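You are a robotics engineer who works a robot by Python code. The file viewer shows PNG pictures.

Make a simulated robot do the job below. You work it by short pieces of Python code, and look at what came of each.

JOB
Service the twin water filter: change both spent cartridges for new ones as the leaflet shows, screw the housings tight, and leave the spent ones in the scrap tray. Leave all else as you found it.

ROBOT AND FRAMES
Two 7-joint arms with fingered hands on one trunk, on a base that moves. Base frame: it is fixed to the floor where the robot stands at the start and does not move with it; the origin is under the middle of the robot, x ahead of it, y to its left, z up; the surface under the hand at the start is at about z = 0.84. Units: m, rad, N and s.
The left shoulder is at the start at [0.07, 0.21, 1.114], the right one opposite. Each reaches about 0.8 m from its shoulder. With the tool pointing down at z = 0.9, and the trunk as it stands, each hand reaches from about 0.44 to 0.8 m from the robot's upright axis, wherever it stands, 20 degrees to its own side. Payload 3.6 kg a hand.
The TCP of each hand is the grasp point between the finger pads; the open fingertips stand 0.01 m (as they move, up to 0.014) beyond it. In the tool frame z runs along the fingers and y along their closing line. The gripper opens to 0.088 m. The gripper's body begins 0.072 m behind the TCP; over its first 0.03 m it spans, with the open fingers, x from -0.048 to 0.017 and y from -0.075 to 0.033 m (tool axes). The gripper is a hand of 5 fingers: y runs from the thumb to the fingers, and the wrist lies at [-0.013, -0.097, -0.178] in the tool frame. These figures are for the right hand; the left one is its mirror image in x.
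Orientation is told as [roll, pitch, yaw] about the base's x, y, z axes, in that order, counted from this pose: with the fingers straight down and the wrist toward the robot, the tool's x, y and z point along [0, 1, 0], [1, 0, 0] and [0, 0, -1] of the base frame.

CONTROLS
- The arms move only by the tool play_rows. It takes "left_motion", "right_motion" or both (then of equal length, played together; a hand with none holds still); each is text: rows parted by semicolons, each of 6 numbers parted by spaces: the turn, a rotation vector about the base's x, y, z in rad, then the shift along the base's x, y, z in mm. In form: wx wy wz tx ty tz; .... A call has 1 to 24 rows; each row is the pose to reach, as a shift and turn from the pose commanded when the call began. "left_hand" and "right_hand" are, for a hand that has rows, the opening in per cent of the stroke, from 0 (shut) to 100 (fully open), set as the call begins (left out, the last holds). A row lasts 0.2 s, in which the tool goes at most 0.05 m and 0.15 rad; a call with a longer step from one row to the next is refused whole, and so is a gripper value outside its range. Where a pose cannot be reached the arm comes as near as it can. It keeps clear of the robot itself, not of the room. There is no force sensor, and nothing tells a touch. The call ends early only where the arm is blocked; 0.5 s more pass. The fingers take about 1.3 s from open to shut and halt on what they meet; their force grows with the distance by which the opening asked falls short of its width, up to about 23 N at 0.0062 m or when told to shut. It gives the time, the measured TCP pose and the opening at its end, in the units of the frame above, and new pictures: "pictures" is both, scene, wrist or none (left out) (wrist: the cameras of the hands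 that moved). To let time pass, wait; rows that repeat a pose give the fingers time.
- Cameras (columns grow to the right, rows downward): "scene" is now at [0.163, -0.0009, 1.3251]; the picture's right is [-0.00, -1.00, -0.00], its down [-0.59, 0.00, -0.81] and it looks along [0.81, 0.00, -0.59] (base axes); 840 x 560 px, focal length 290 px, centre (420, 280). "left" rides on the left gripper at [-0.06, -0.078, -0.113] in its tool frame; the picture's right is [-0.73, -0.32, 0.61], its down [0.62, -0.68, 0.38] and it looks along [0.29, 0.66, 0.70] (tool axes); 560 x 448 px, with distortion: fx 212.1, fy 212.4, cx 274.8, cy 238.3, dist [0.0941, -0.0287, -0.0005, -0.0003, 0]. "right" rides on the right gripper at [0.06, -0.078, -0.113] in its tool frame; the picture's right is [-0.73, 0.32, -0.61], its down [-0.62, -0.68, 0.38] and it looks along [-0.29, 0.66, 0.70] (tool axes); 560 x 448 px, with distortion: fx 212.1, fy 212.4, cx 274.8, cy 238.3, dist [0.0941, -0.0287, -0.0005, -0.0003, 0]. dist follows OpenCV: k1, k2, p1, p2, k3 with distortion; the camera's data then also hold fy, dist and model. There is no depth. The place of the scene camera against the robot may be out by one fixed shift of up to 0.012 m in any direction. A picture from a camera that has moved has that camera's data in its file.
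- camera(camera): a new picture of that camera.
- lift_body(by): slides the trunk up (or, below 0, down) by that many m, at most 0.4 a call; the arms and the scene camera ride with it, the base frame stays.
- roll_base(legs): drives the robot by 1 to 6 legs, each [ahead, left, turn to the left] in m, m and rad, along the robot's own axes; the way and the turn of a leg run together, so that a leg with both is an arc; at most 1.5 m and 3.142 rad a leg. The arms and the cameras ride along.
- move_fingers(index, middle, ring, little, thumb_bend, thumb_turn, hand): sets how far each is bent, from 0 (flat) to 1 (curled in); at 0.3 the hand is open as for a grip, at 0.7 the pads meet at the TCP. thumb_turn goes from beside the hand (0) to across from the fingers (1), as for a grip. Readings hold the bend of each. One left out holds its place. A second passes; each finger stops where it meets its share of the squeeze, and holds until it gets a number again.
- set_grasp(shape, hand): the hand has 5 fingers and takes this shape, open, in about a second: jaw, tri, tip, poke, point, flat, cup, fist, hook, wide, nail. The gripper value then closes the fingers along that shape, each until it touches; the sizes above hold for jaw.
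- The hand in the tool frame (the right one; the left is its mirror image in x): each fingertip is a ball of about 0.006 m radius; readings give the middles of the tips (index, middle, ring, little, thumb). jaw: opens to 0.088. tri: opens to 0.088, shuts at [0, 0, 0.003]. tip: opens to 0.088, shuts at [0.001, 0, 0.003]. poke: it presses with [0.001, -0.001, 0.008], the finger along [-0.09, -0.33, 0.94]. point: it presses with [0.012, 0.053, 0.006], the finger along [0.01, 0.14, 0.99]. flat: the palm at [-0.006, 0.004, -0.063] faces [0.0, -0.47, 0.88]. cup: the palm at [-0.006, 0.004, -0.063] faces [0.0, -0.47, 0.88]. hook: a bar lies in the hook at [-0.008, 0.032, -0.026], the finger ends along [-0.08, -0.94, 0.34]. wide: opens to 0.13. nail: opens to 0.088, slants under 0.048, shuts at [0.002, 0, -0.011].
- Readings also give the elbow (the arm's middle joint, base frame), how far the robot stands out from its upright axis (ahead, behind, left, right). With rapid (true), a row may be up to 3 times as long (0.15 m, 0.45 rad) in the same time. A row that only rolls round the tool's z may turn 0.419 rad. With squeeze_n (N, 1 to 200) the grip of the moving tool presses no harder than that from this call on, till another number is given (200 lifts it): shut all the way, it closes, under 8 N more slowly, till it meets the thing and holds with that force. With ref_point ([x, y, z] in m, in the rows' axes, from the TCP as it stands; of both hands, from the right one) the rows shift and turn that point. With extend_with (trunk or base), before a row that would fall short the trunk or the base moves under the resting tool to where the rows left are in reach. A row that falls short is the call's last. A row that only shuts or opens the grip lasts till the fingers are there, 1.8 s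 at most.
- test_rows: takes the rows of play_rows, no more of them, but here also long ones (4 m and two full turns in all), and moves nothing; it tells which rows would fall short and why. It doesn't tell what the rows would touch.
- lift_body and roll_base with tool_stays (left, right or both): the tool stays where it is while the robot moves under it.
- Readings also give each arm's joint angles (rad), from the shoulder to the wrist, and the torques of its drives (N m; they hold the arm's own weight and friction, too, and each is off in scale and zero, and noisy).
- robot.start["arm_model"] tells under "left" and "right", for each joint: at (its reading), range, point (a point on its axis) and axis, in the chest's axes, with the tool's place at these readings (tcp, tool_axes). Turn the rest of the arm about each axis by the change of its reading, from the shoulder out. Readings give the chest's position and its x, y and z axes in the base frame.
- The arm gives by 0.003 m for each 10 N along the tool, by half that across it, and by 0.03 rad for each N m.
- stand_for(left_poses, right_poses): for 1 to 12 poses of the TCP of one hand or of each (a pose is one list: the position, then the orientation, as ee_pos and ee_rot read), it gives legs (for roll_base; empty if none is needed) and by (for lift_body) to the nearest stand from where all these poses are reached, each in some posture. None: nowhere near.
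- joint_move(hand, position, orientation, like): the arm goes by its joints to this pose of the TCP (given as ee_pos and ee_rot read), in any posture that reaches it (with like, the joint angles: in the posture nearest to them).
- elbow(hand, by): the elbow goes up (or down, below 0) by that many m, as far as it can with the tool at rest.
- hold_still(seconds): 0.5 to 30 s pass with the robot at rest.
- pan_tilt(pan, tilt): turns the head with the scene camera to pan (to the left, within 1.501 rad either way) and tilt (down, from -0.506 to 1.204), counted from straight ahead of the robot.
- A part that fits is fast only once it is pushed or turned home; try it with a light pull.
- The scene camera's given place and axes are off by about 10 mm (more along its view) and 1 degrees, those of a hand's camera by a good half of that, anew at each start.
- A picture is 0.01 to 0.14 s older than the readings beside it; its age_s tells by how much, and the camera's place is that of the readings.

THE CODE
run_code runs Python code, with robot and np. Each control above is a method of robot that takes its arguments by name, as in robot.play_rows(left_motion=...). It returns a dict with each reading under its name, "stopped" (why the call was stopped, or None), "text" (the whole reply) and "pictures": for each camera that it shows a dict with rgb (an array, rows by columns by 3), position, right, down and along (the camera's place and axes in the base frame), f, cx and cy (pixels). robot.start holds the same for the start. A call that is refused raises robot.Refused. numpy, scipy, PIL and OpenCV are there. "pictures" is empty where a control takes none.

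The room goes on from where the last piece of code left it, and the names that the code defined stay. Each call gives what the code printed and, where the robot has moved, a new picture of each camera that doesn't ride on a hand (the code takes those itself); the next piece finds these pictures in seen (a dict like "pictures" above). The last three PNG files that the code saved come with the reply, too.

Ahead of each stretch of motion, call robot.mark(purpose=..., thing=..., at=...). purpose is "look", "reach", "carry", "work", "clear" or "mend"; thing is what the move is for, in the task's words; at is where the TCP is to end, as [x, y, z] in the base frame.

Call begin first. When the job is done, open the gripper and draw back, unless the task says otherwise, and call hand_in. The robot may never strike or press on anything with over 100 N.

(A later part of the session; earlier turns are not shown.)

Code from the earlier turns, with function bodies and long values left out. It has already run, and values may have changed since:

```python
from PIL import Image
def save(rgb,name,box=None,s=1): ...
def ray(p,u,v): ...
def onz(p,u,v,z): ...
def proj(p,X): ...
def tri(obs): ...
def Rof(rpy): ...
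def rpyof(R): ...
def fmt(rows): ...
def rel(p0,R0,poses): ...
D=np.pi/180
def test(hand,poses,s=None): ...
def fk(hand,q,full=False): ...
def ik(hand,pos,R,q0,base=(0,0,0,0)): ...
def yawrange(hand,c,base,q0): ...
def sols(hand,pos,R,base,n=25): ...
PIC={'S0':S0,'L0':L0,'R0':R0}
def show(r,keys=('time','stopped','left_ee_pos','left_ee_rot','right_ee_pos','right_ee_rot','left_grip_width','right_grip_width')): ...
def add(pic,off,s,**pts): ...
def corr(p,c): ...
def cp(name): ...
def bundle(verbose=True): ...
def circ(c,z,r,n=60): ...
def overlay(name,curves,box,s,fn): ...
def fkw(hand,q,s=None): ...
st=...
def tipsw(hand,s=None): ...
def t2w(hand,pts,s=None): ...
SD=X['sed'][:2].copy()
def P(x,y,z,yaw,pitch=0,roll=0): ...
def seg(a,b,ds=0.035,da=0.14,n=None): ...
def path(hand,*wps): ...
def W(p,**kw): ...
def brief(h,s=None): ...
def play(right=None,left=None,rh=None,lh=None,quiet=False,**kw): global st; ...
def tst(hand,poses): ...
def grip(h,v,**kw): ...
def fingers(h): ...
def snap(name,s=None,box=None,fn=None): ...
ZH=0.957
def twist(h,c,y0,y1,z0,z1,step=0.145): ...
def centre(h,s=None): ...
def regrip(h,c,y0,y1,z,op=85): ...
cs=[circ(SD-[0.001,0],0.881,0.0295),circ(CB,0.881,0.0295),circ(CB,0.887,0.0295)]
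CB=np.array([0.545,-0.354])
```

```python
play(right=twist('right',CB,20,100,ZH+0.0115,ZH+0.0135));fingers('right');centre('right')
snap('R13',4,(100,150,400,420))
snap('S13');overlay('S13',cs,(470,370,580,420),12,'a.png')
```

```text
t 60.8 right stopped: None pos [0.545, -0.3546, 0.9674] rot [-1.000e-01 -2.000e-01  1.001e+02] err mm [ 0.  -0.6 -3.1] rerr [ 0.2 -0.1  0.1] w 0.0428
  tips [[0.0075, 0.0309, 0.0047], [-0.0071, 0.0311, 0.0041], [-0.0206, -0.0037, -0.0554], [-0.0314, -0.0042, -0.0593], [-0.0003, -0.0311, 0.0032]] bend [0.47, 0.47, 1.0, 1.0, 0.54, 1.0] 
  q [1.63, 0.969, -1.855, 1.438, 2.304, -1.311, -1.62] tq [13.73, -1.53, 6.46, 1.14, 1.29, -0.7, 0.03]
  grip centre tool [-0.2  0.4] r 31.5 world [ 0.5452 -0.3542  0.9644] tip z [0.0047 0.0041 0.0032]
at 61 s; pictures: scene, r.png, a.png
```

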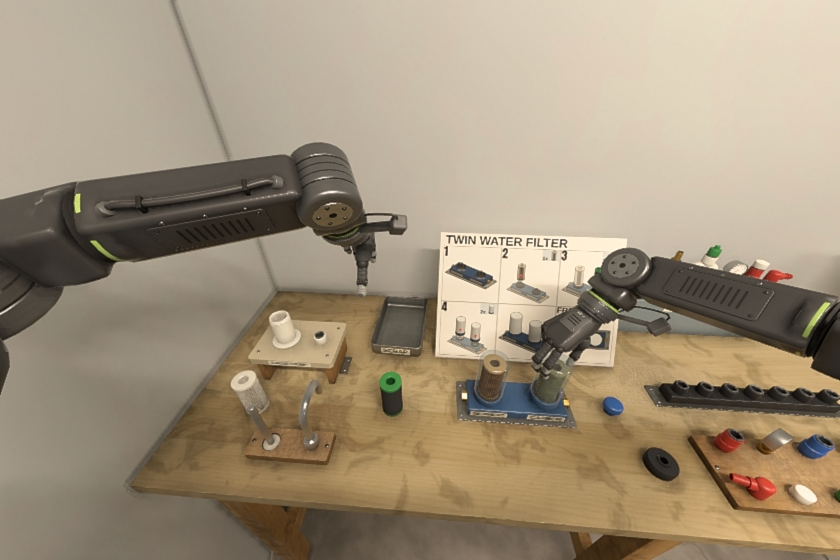

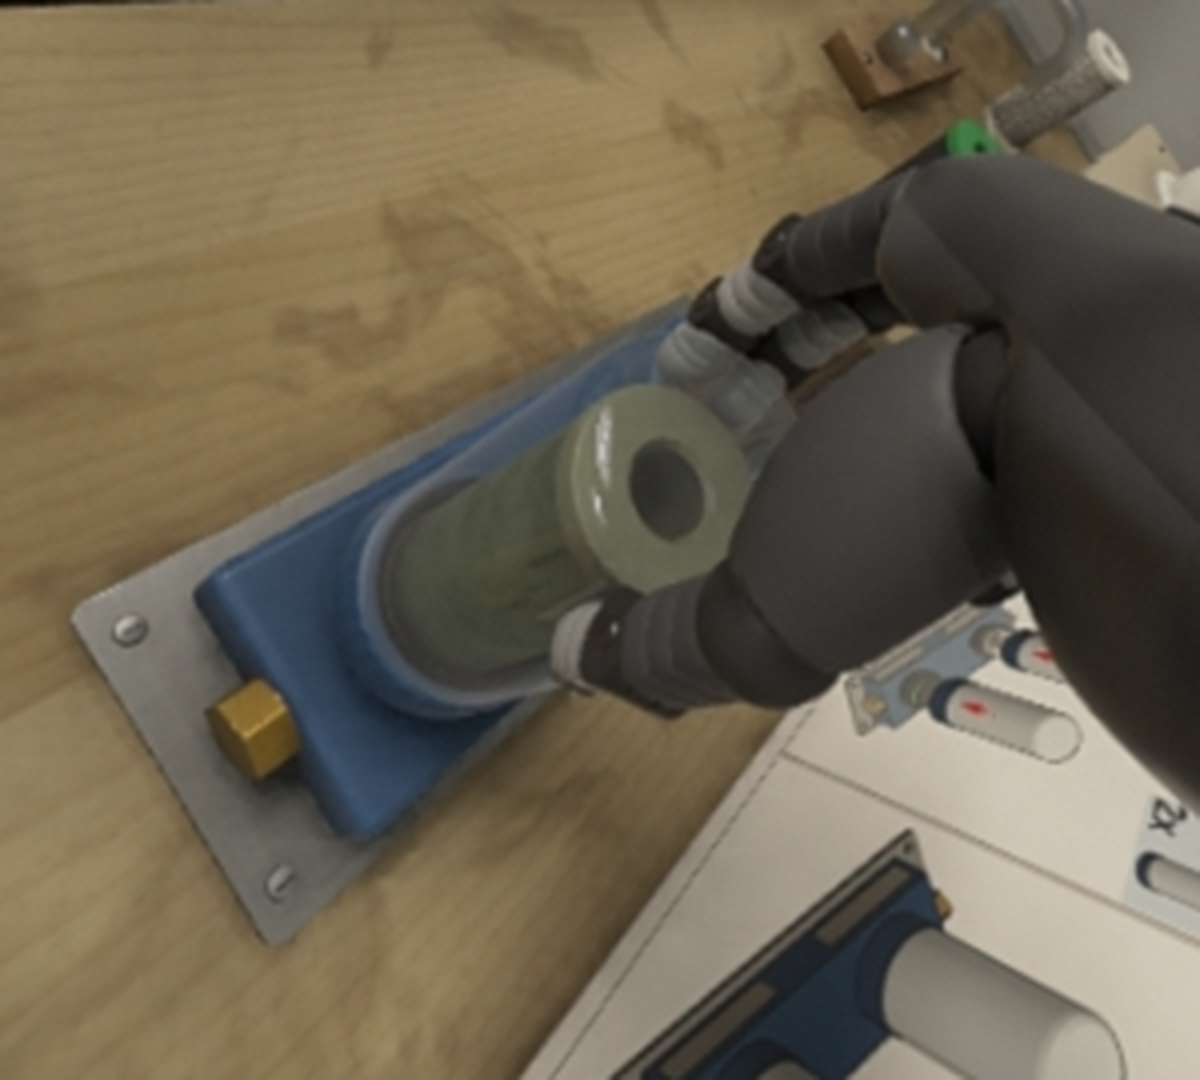

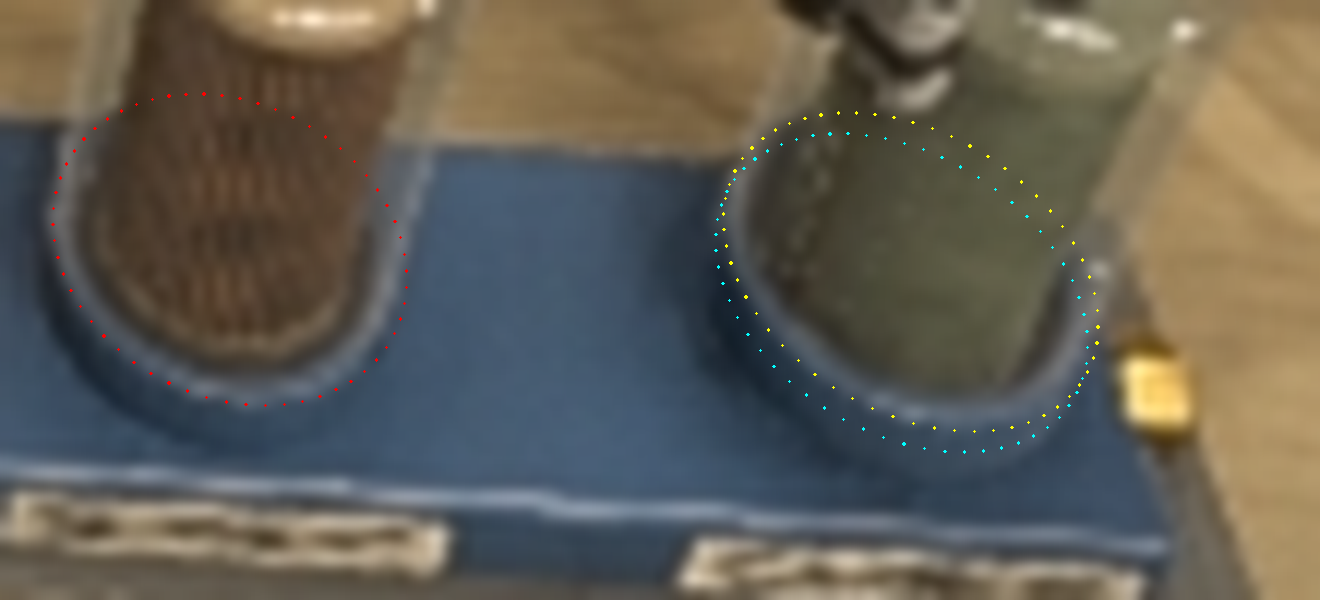

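```python
play(right=[P(*CB,ZH+0.009,100)],rh=80)
if play(right=twist('right',CB,100,-65,ZH+0.009,ZH+0.009,step=0.33)):
    grip('right',0);centre('right')
    play(right=twist('right',CB,-65,100,ZH+0.009,ZH+0.0155));fingers('right');centre('right')
snap('R14',4,(100,150,400,420))
snap('S14');overlay('S14',cs,(470,370,580,420),12,'a.png')
```

```text
t 61.6 right stopped: None pos [0.5444, -0.3532, 0.9661] rot [  0.   -0.2 100.1] err mm [-0.6  0.8  0.1] rerr [0.2 0.  0.1] w 0.0555
t 64.1 right stopped: None pos [0.5452, -0.3545, 0.9664] rot [  0.1  -0.2 -65.1] err mm [ 0.2 -0.5  0.4] rerr [-0.1 -0.2 -0.1] w 0.0727
t 65.8 right stopped: None pos [0.5448, -0.3547, 0.9657] rot [ -0.1  -0.1 -65.1] err mm [-0.2 -0.7 -0.3] rerr [-0.2  0.1 -0.1] w 0.0462
  grip centre tool [-2.1  0.8] r 31.5 world [ 0.5432 -0.3563  0.9627] tip z [0.0034 0.0029 0.0029]
t 70.3 right stopped: None pos [0.5462, -0.3541, 0.9691] rot [-1.000e-01 -1.000e-01  1.002e+02] err mm [ 1.2 -0.1 -3.4] rerr [ 0.1 -0.   0.2] w 0.0432
  tips [[0.0068, 0.031, 0.0028], [-0.0076, 0.0296, 0.0033], [-0.0208, -0.005, -0.0539], [-0.0306, -0.0042, -0.0587], [-0.0007, -0.0312, 0.0029]] bend [0.47, 0.48, 1.0, 1.0, 0.54, 1.0] 
  q [1.7, 0.96, -1.939, 1.445, 2.351, -1.297, -1.634] tq [16.42, -0.46, 6.68, 0.27, 1.27, -1.21, 0.16]
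  grip centre tool [ 2.5 -0. ] r 31.3 world [ 0.5437 -0.3546  0.9661] tip z [0.0028 0.0033 0.0029]
at 70 s; pictures: scene, r.png, a.png
```

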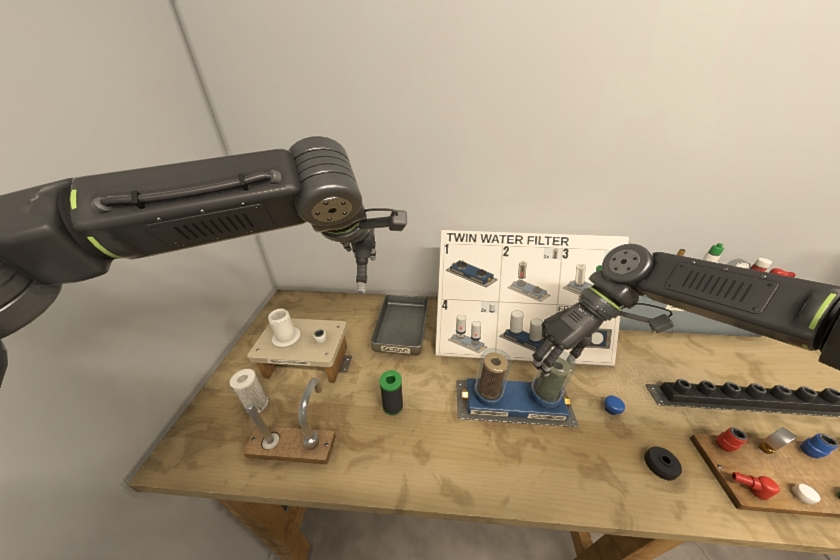

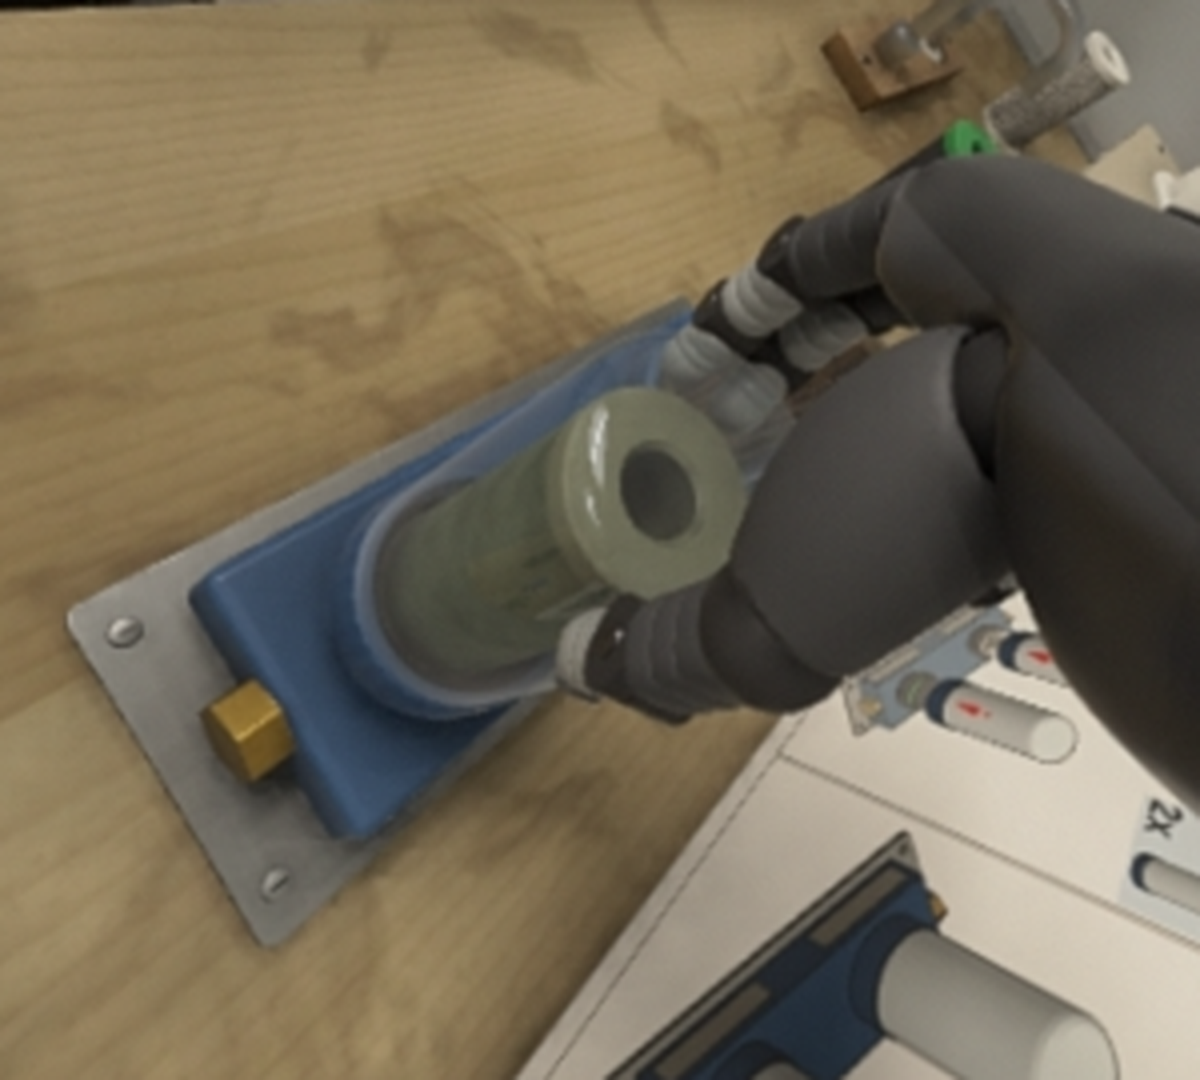

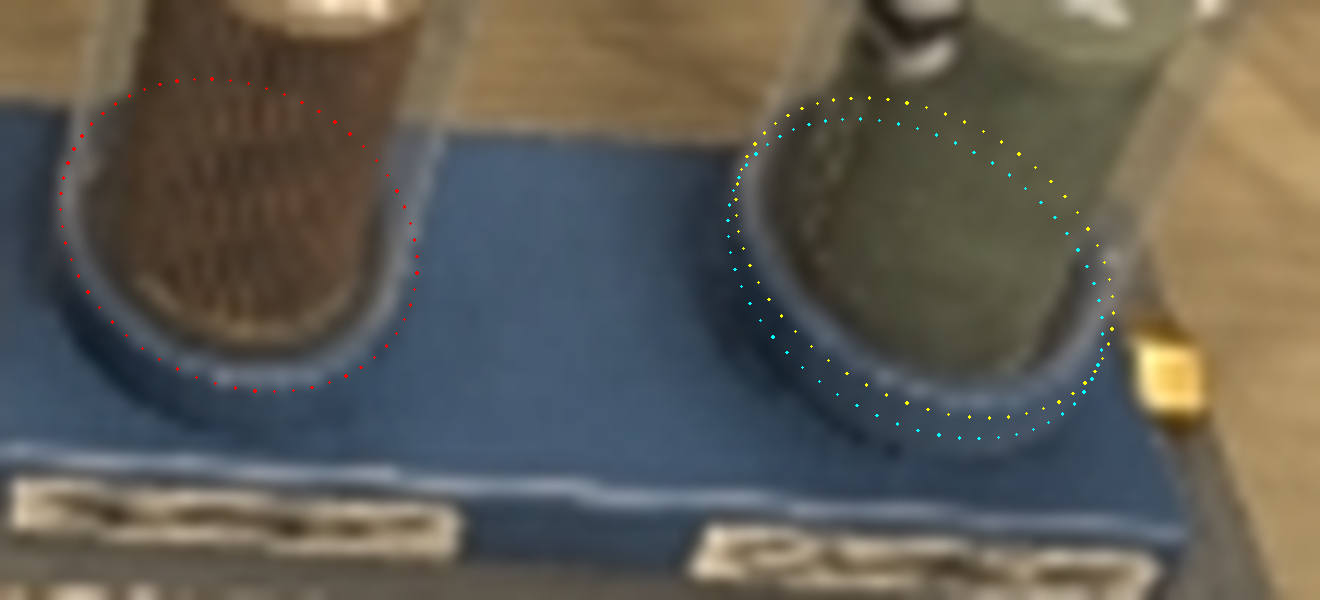

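```python
names=['R5','R7','R9','R11','R13','R14']
ims=[Image.fromarray(PIC[n]['rgb']).crop((170,215,310,345)).resize((560,520),Image.LANCZOS) for n in names]
M=Image.new('RGB',(1680,1040))
for i,im in enumerate(ims): M.paste(im,((i%3)*560,(i//3)*520))
M=Image.fromarray(np.clip(np.array(M)*1.5,0,255).astype('uint8'));M.save('a.png')
names=['S2','S7','S9','S11','S13','S14']
M=Image.new('RGB',(1680,1200))
for i,n in enumerate(names):
    uv=proj(cp(n),[*CB,0.93])[0]
    im=Image.fromarray(PIC[n]['rgb']).transform((560,600),Image.AFFINE,(1/8,0,uv[0]-35,0,1/8,uv[1]-37),Image.BICUBIC)
    M.paste(im,((i%3)*560,(i//3)*600))
M=Image.fromarray(np.clip(np.array(M)*1.4,0,255).astype('uint8'));M.save('b.png')
```

```text
at 70 s; pictures: a.png, b.png
```

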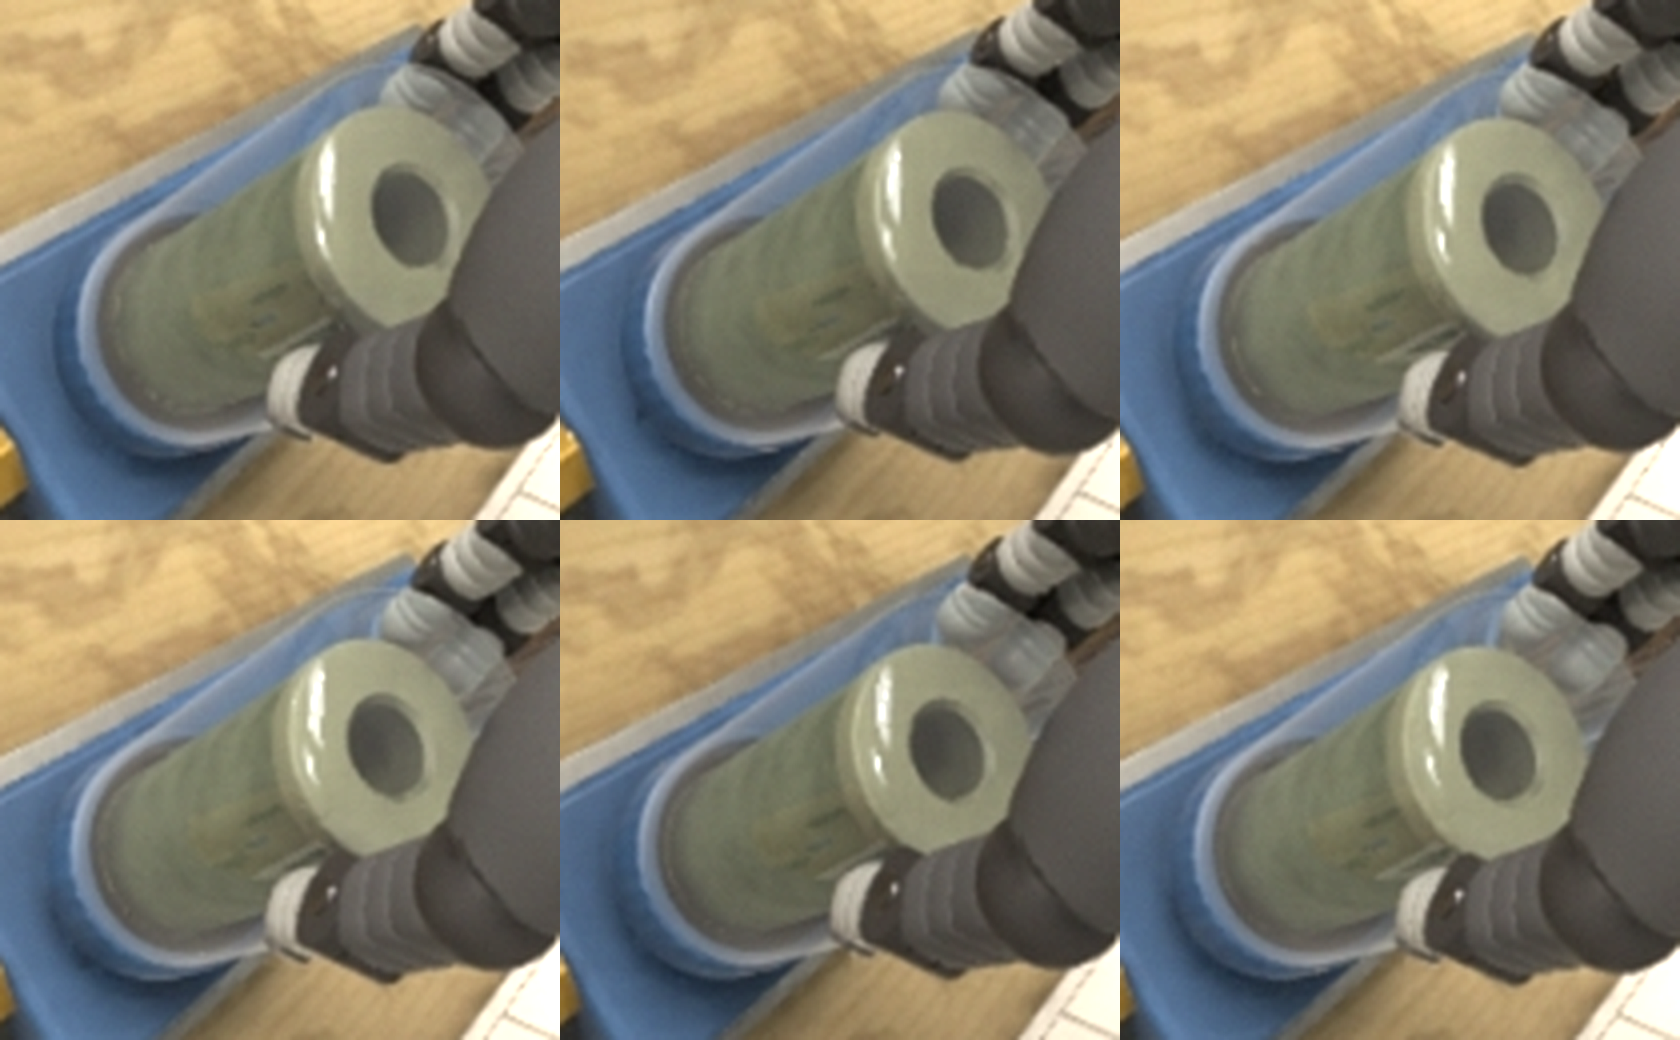

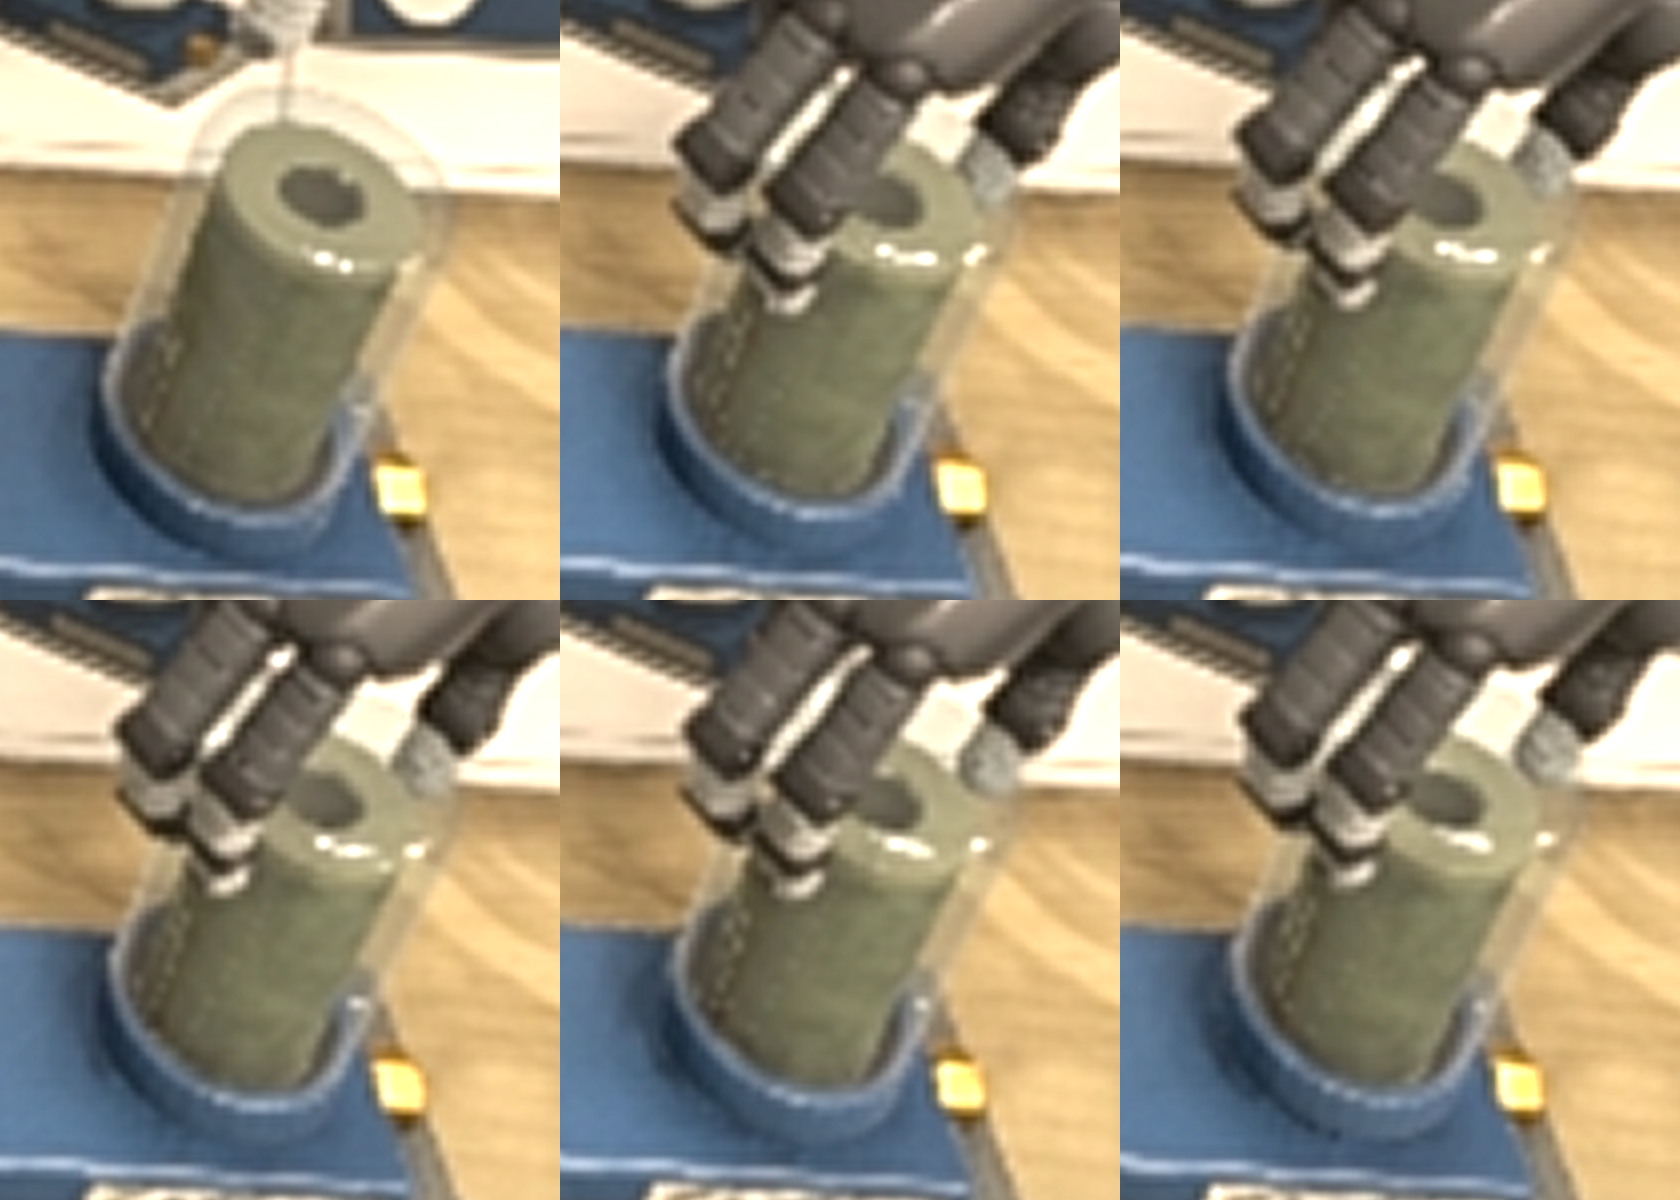

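```python
play(right=[P(*CB,ZH+0.0095,100)],rh=80)
if play(right=twist('right',CB,100,-65,ZH+0.0095,ZH+0.0095,step=0.33)):
    grip('right',0);centre('right')
    play(right=twist('right',CB,-65,100,ZH+0.0095,ZH+0.016));fingers('right');centre('right')
snap('R15',4,(100,150,400,420))
snap('S15');overlay('S15',cs,(470,370,580,420),12,'a.png')
```

```text
t 71.1 right stopped: None pos [0.5443, -0.3554, 0.9683] rot [-1.000e-01 -1.000e-01  1.003e+02] err mm [-0.7 -1.4  1.8] rerr [ 0.1 -0.   0.3] w 0.0555
t 73.6 right stopped: None pos [0.5452, -0.353, 0.968] rot [  0.5   0.2 -64.8] err mm [0.2 1.  1.5] rerr [ 0.4 -0.3  0.2] w 0.071
t 75.0 right stopped: None pos [0.5432, -0.3536, 0.966] rot [ -0.1   0.3 -65.1] err mm [-1.8  0.4 -0.5] rerr [ 0.2  0.2 -0.1] w 0.0476
  grip centre tool [2.8 0.5] r 32.1 world [ 0.546  -0.3528  0.963 ] tip z [0.0032 0.0027 0.0019]
t 79.5 right stopped: None pos [0.5448, -0.3546, 0.9717] rot [ -0.2  -0.3 100.1] err mm [-0.2 -0.6 -1.3] rerr [ 0.4 -0.1  0.1] w 0.0428
  tips [[0.0082, 0.0312, 0.0035], [-0.007, 0.0298, 0.003], [-0.0211, -0.0032, -0.0553], [-0.0312, -0.0047, -0.0589], [0.001, -0.0313, 0.0022]] bend [0.47, 0.48, 1.0, 1.0, 0.55, 0.99] 
  q [1.644, 0.96, -1.883, 1.429, 2.323, -1.306, -1.634] tq [13.07, -1.32, 4.98, 0.37, 0.43, -0.17, -0.01]
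  grip centre tool [3.4 0.1] r 31.5 world [ 0.5414 -0.3551  0.9687] tip z [0.0035 0.003  0.0022]
at 80 s; pictures: scene, r.png, a.png
```

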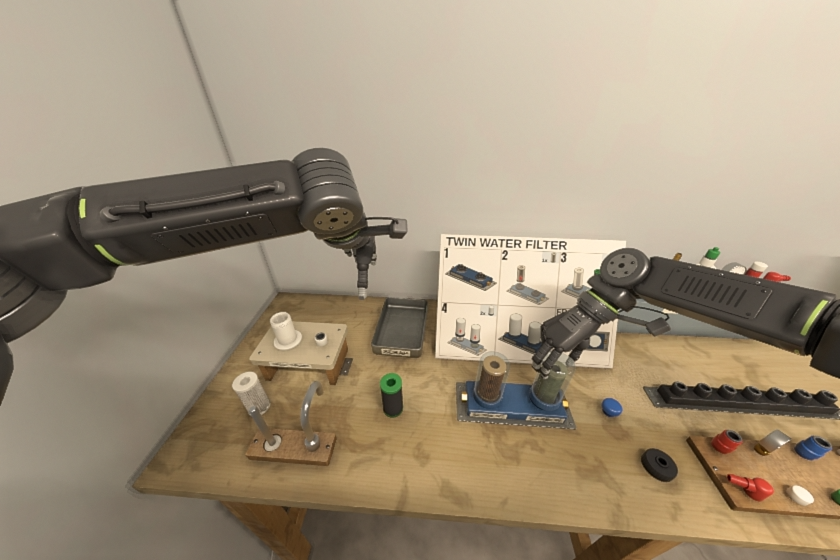

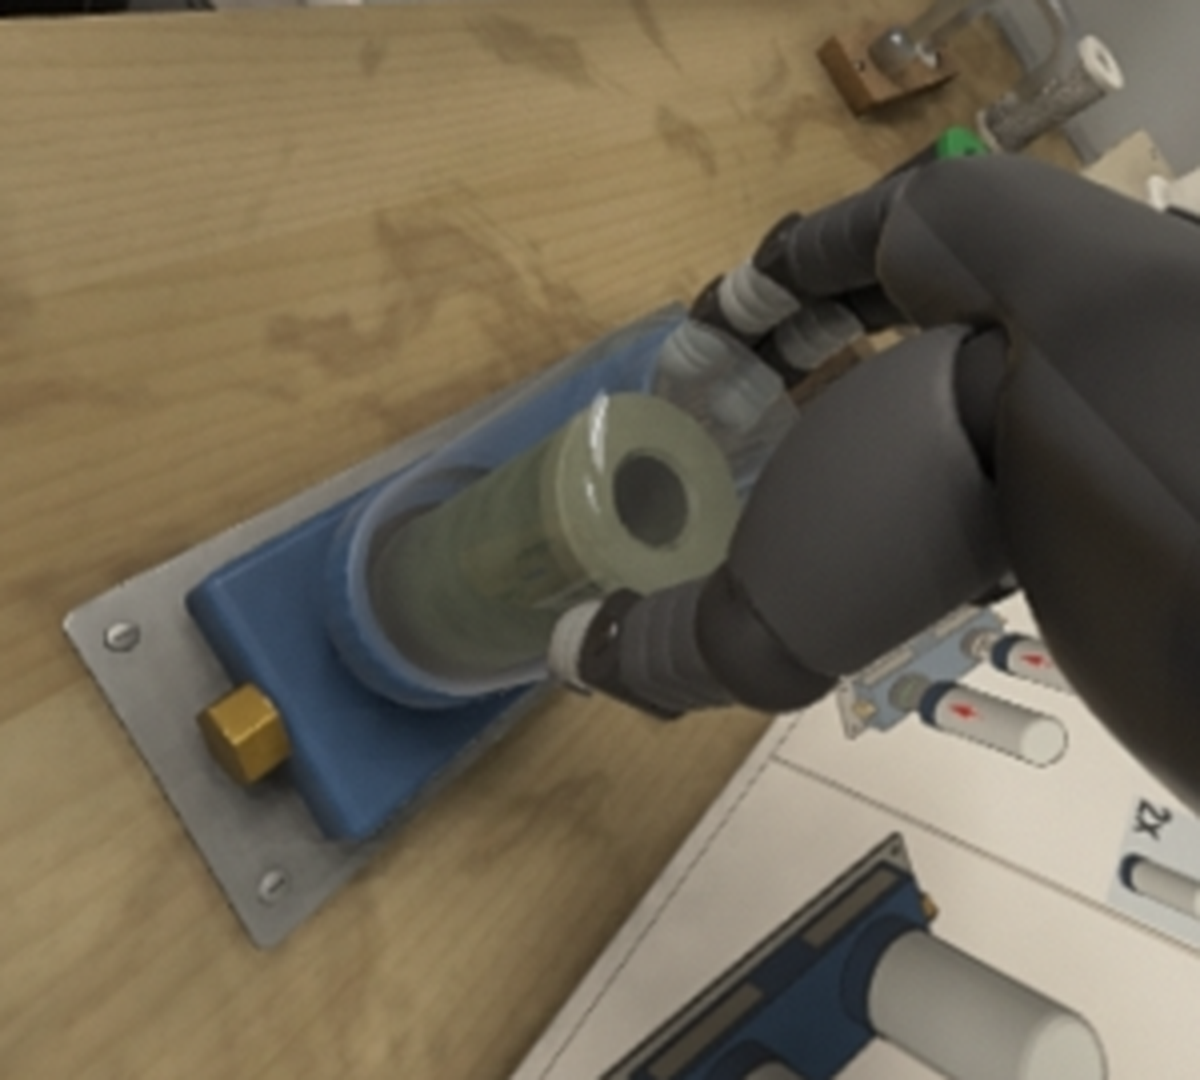

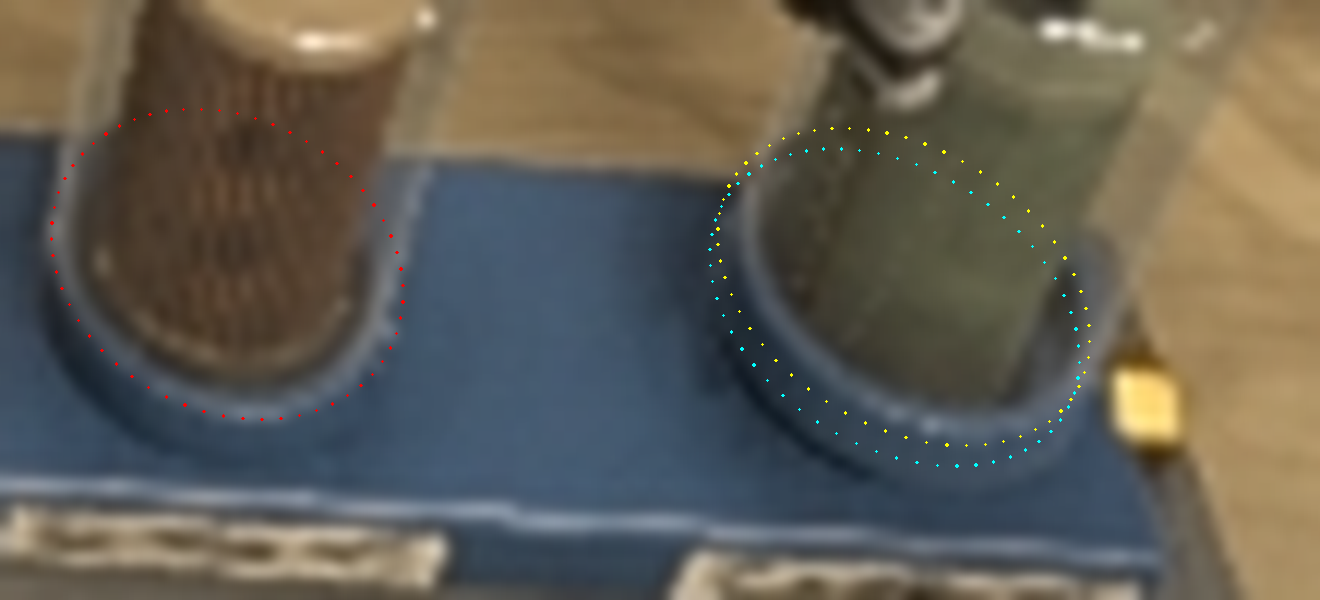

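```python
def PO(x,y,z,yaw,off):
    R=Rof([0,0,yaw*D]);o=R@np.array([off[0],off[1],0]);return (np.array([x-o[0],y-o[1],z]),R)
robot.mark(purpose='carry',thing='carbon housing',at=[0.43,-0.37,0.927])
off=(0.0035,0)
rows=[PO(*CB,0.973+dz,100-yy,off) for dz,yy in ((0.004,2),(0.012,6),(0.024,12),(0.038,19),(0.052,26))]
print(tst('right',rows))
play(right=rows);fingers('right');centre('right')
snap('R16',4,(100,150,400,420))
snap('S16',8,(470,300,650,440))
```

```text
every row is in reach
t 81.1 right stopped: None pos [0.5487, -0.3551, 1.0257] rot [ 0.3 -0.3 74.2] err mm [ 0.3 -0.1  0.7] rerr [0.4 0.2 0.2] w 0.0428
  tips [[0.0082, 0.0312, 0.0035], [-0.007, 0.0298, 0.003], [-0.0211, -0.0032, -0.0553], [-0.0312, -0.0047, -0.0589], [0.001, -0.0313, 0.0022]] bend [0.47, 0.48, 1.0, 1.0, 0.55, 0.99] 
  q [1.772, 1.112, -1.868, 1.632, 2.238, -1.112, -1.127] tq [11.06, -2.15, 5.82, 0.3, 0.53, 0.11, -0.05]
  grip centre tool [3.4 0.1] r 31.5 world [ 0.5454 -0.3541  1.0227] tip z [0.0035 0.003  0.0022]
at 81 s; pictures: scene, r.png, s.png
```

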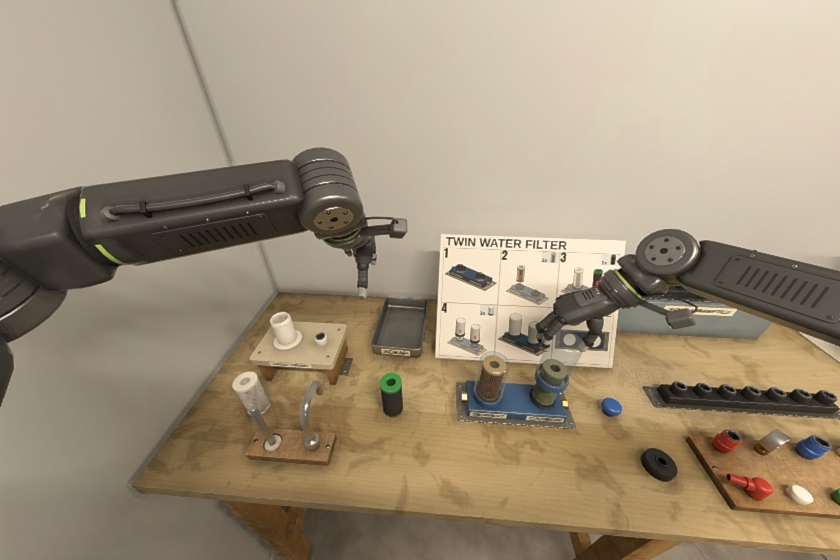

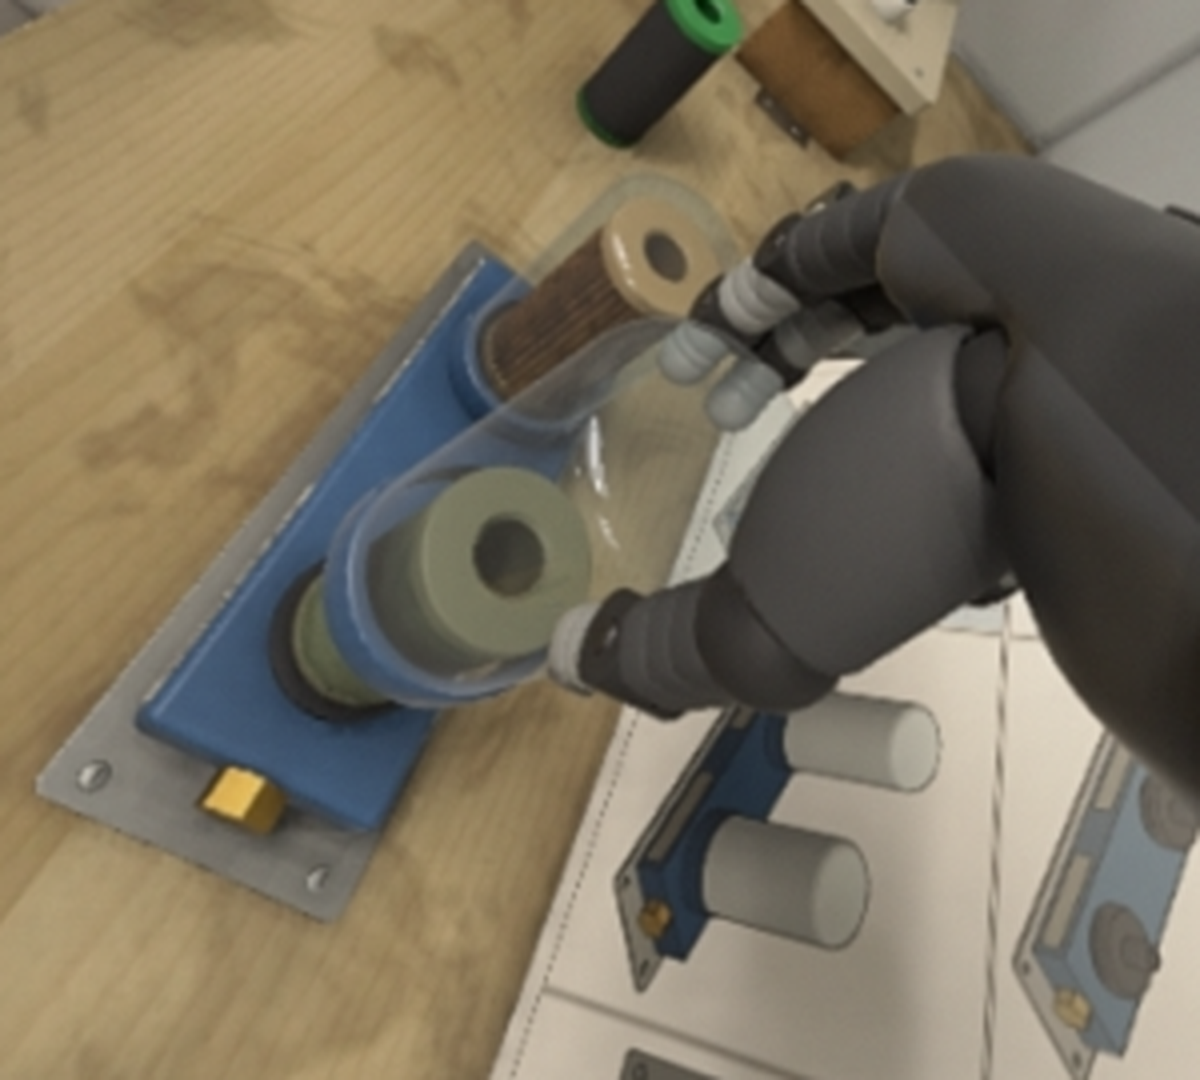

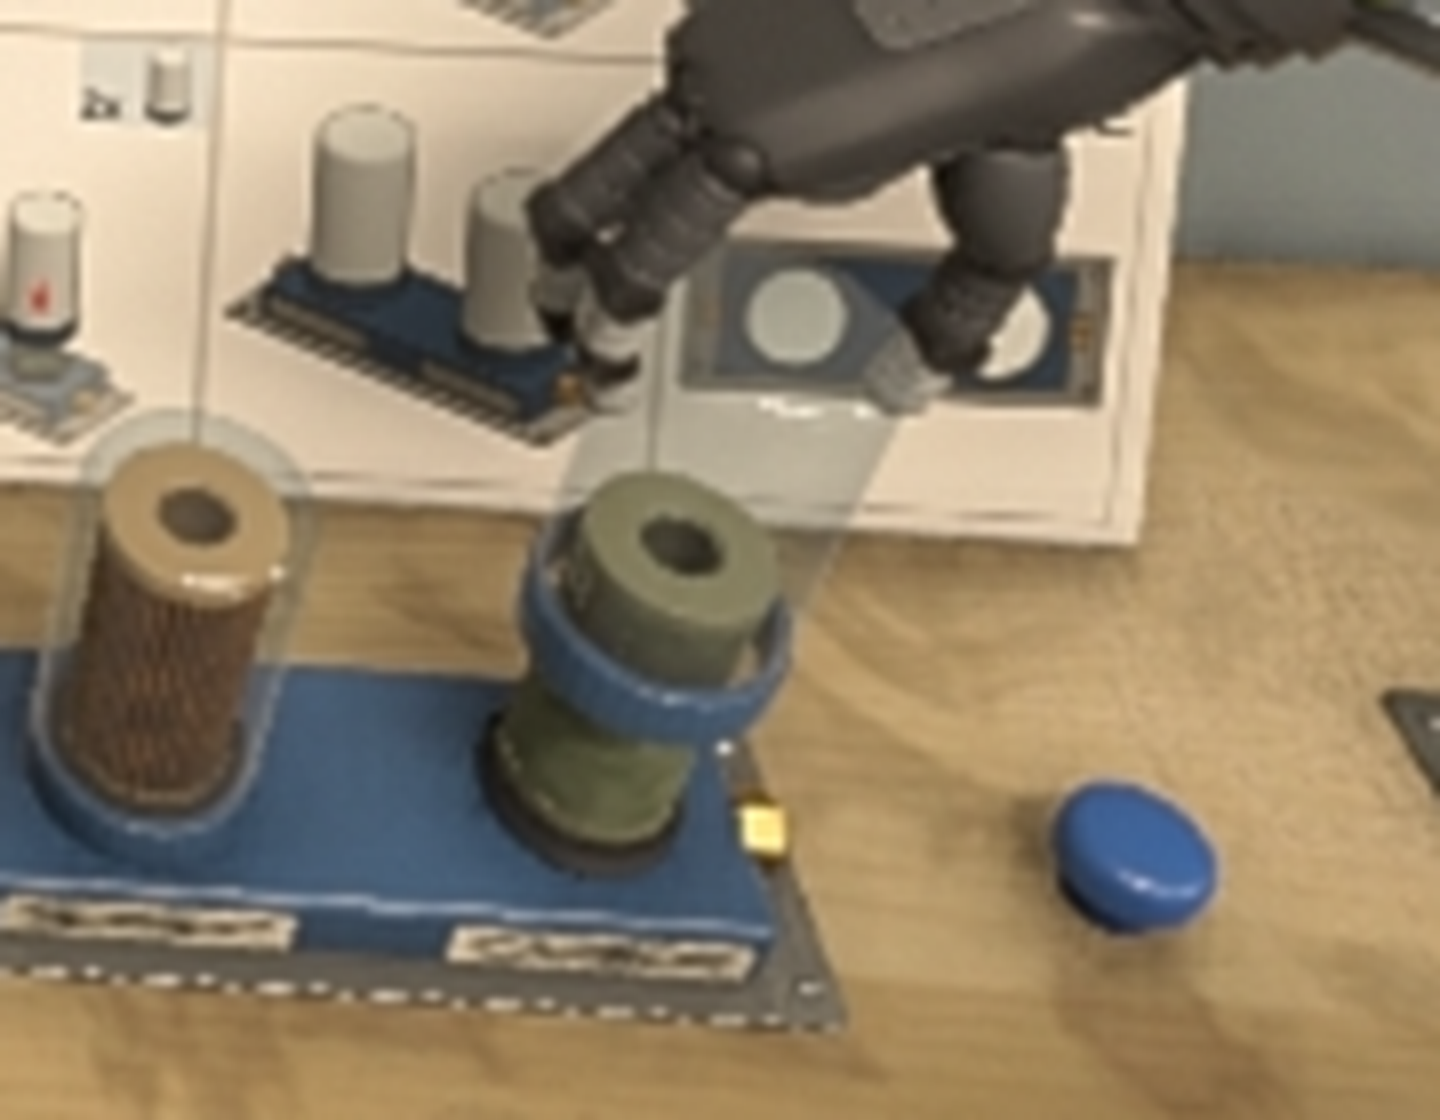

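```python
def tcirc(h,c,z,r,s=None,n=60): return t2w(h,circ(c,z,r,n),s)
cs2=[tcirc('right',(0.0035,0),0.077,0.0295),tcirc('right',(0.0035,0),0.090,0.0295),circ(CB,0.9655,0.0215),circ(CB,0.875,0.025),circ(CB,0.867,0.025)]
overlay('R16',cs2,(150,220,310,350),9,'a.png');overlay('S16',cs2,(510,340,600,420),13,'b.png')
```

```text
at 81 s; pictures: a.png, b.png
```

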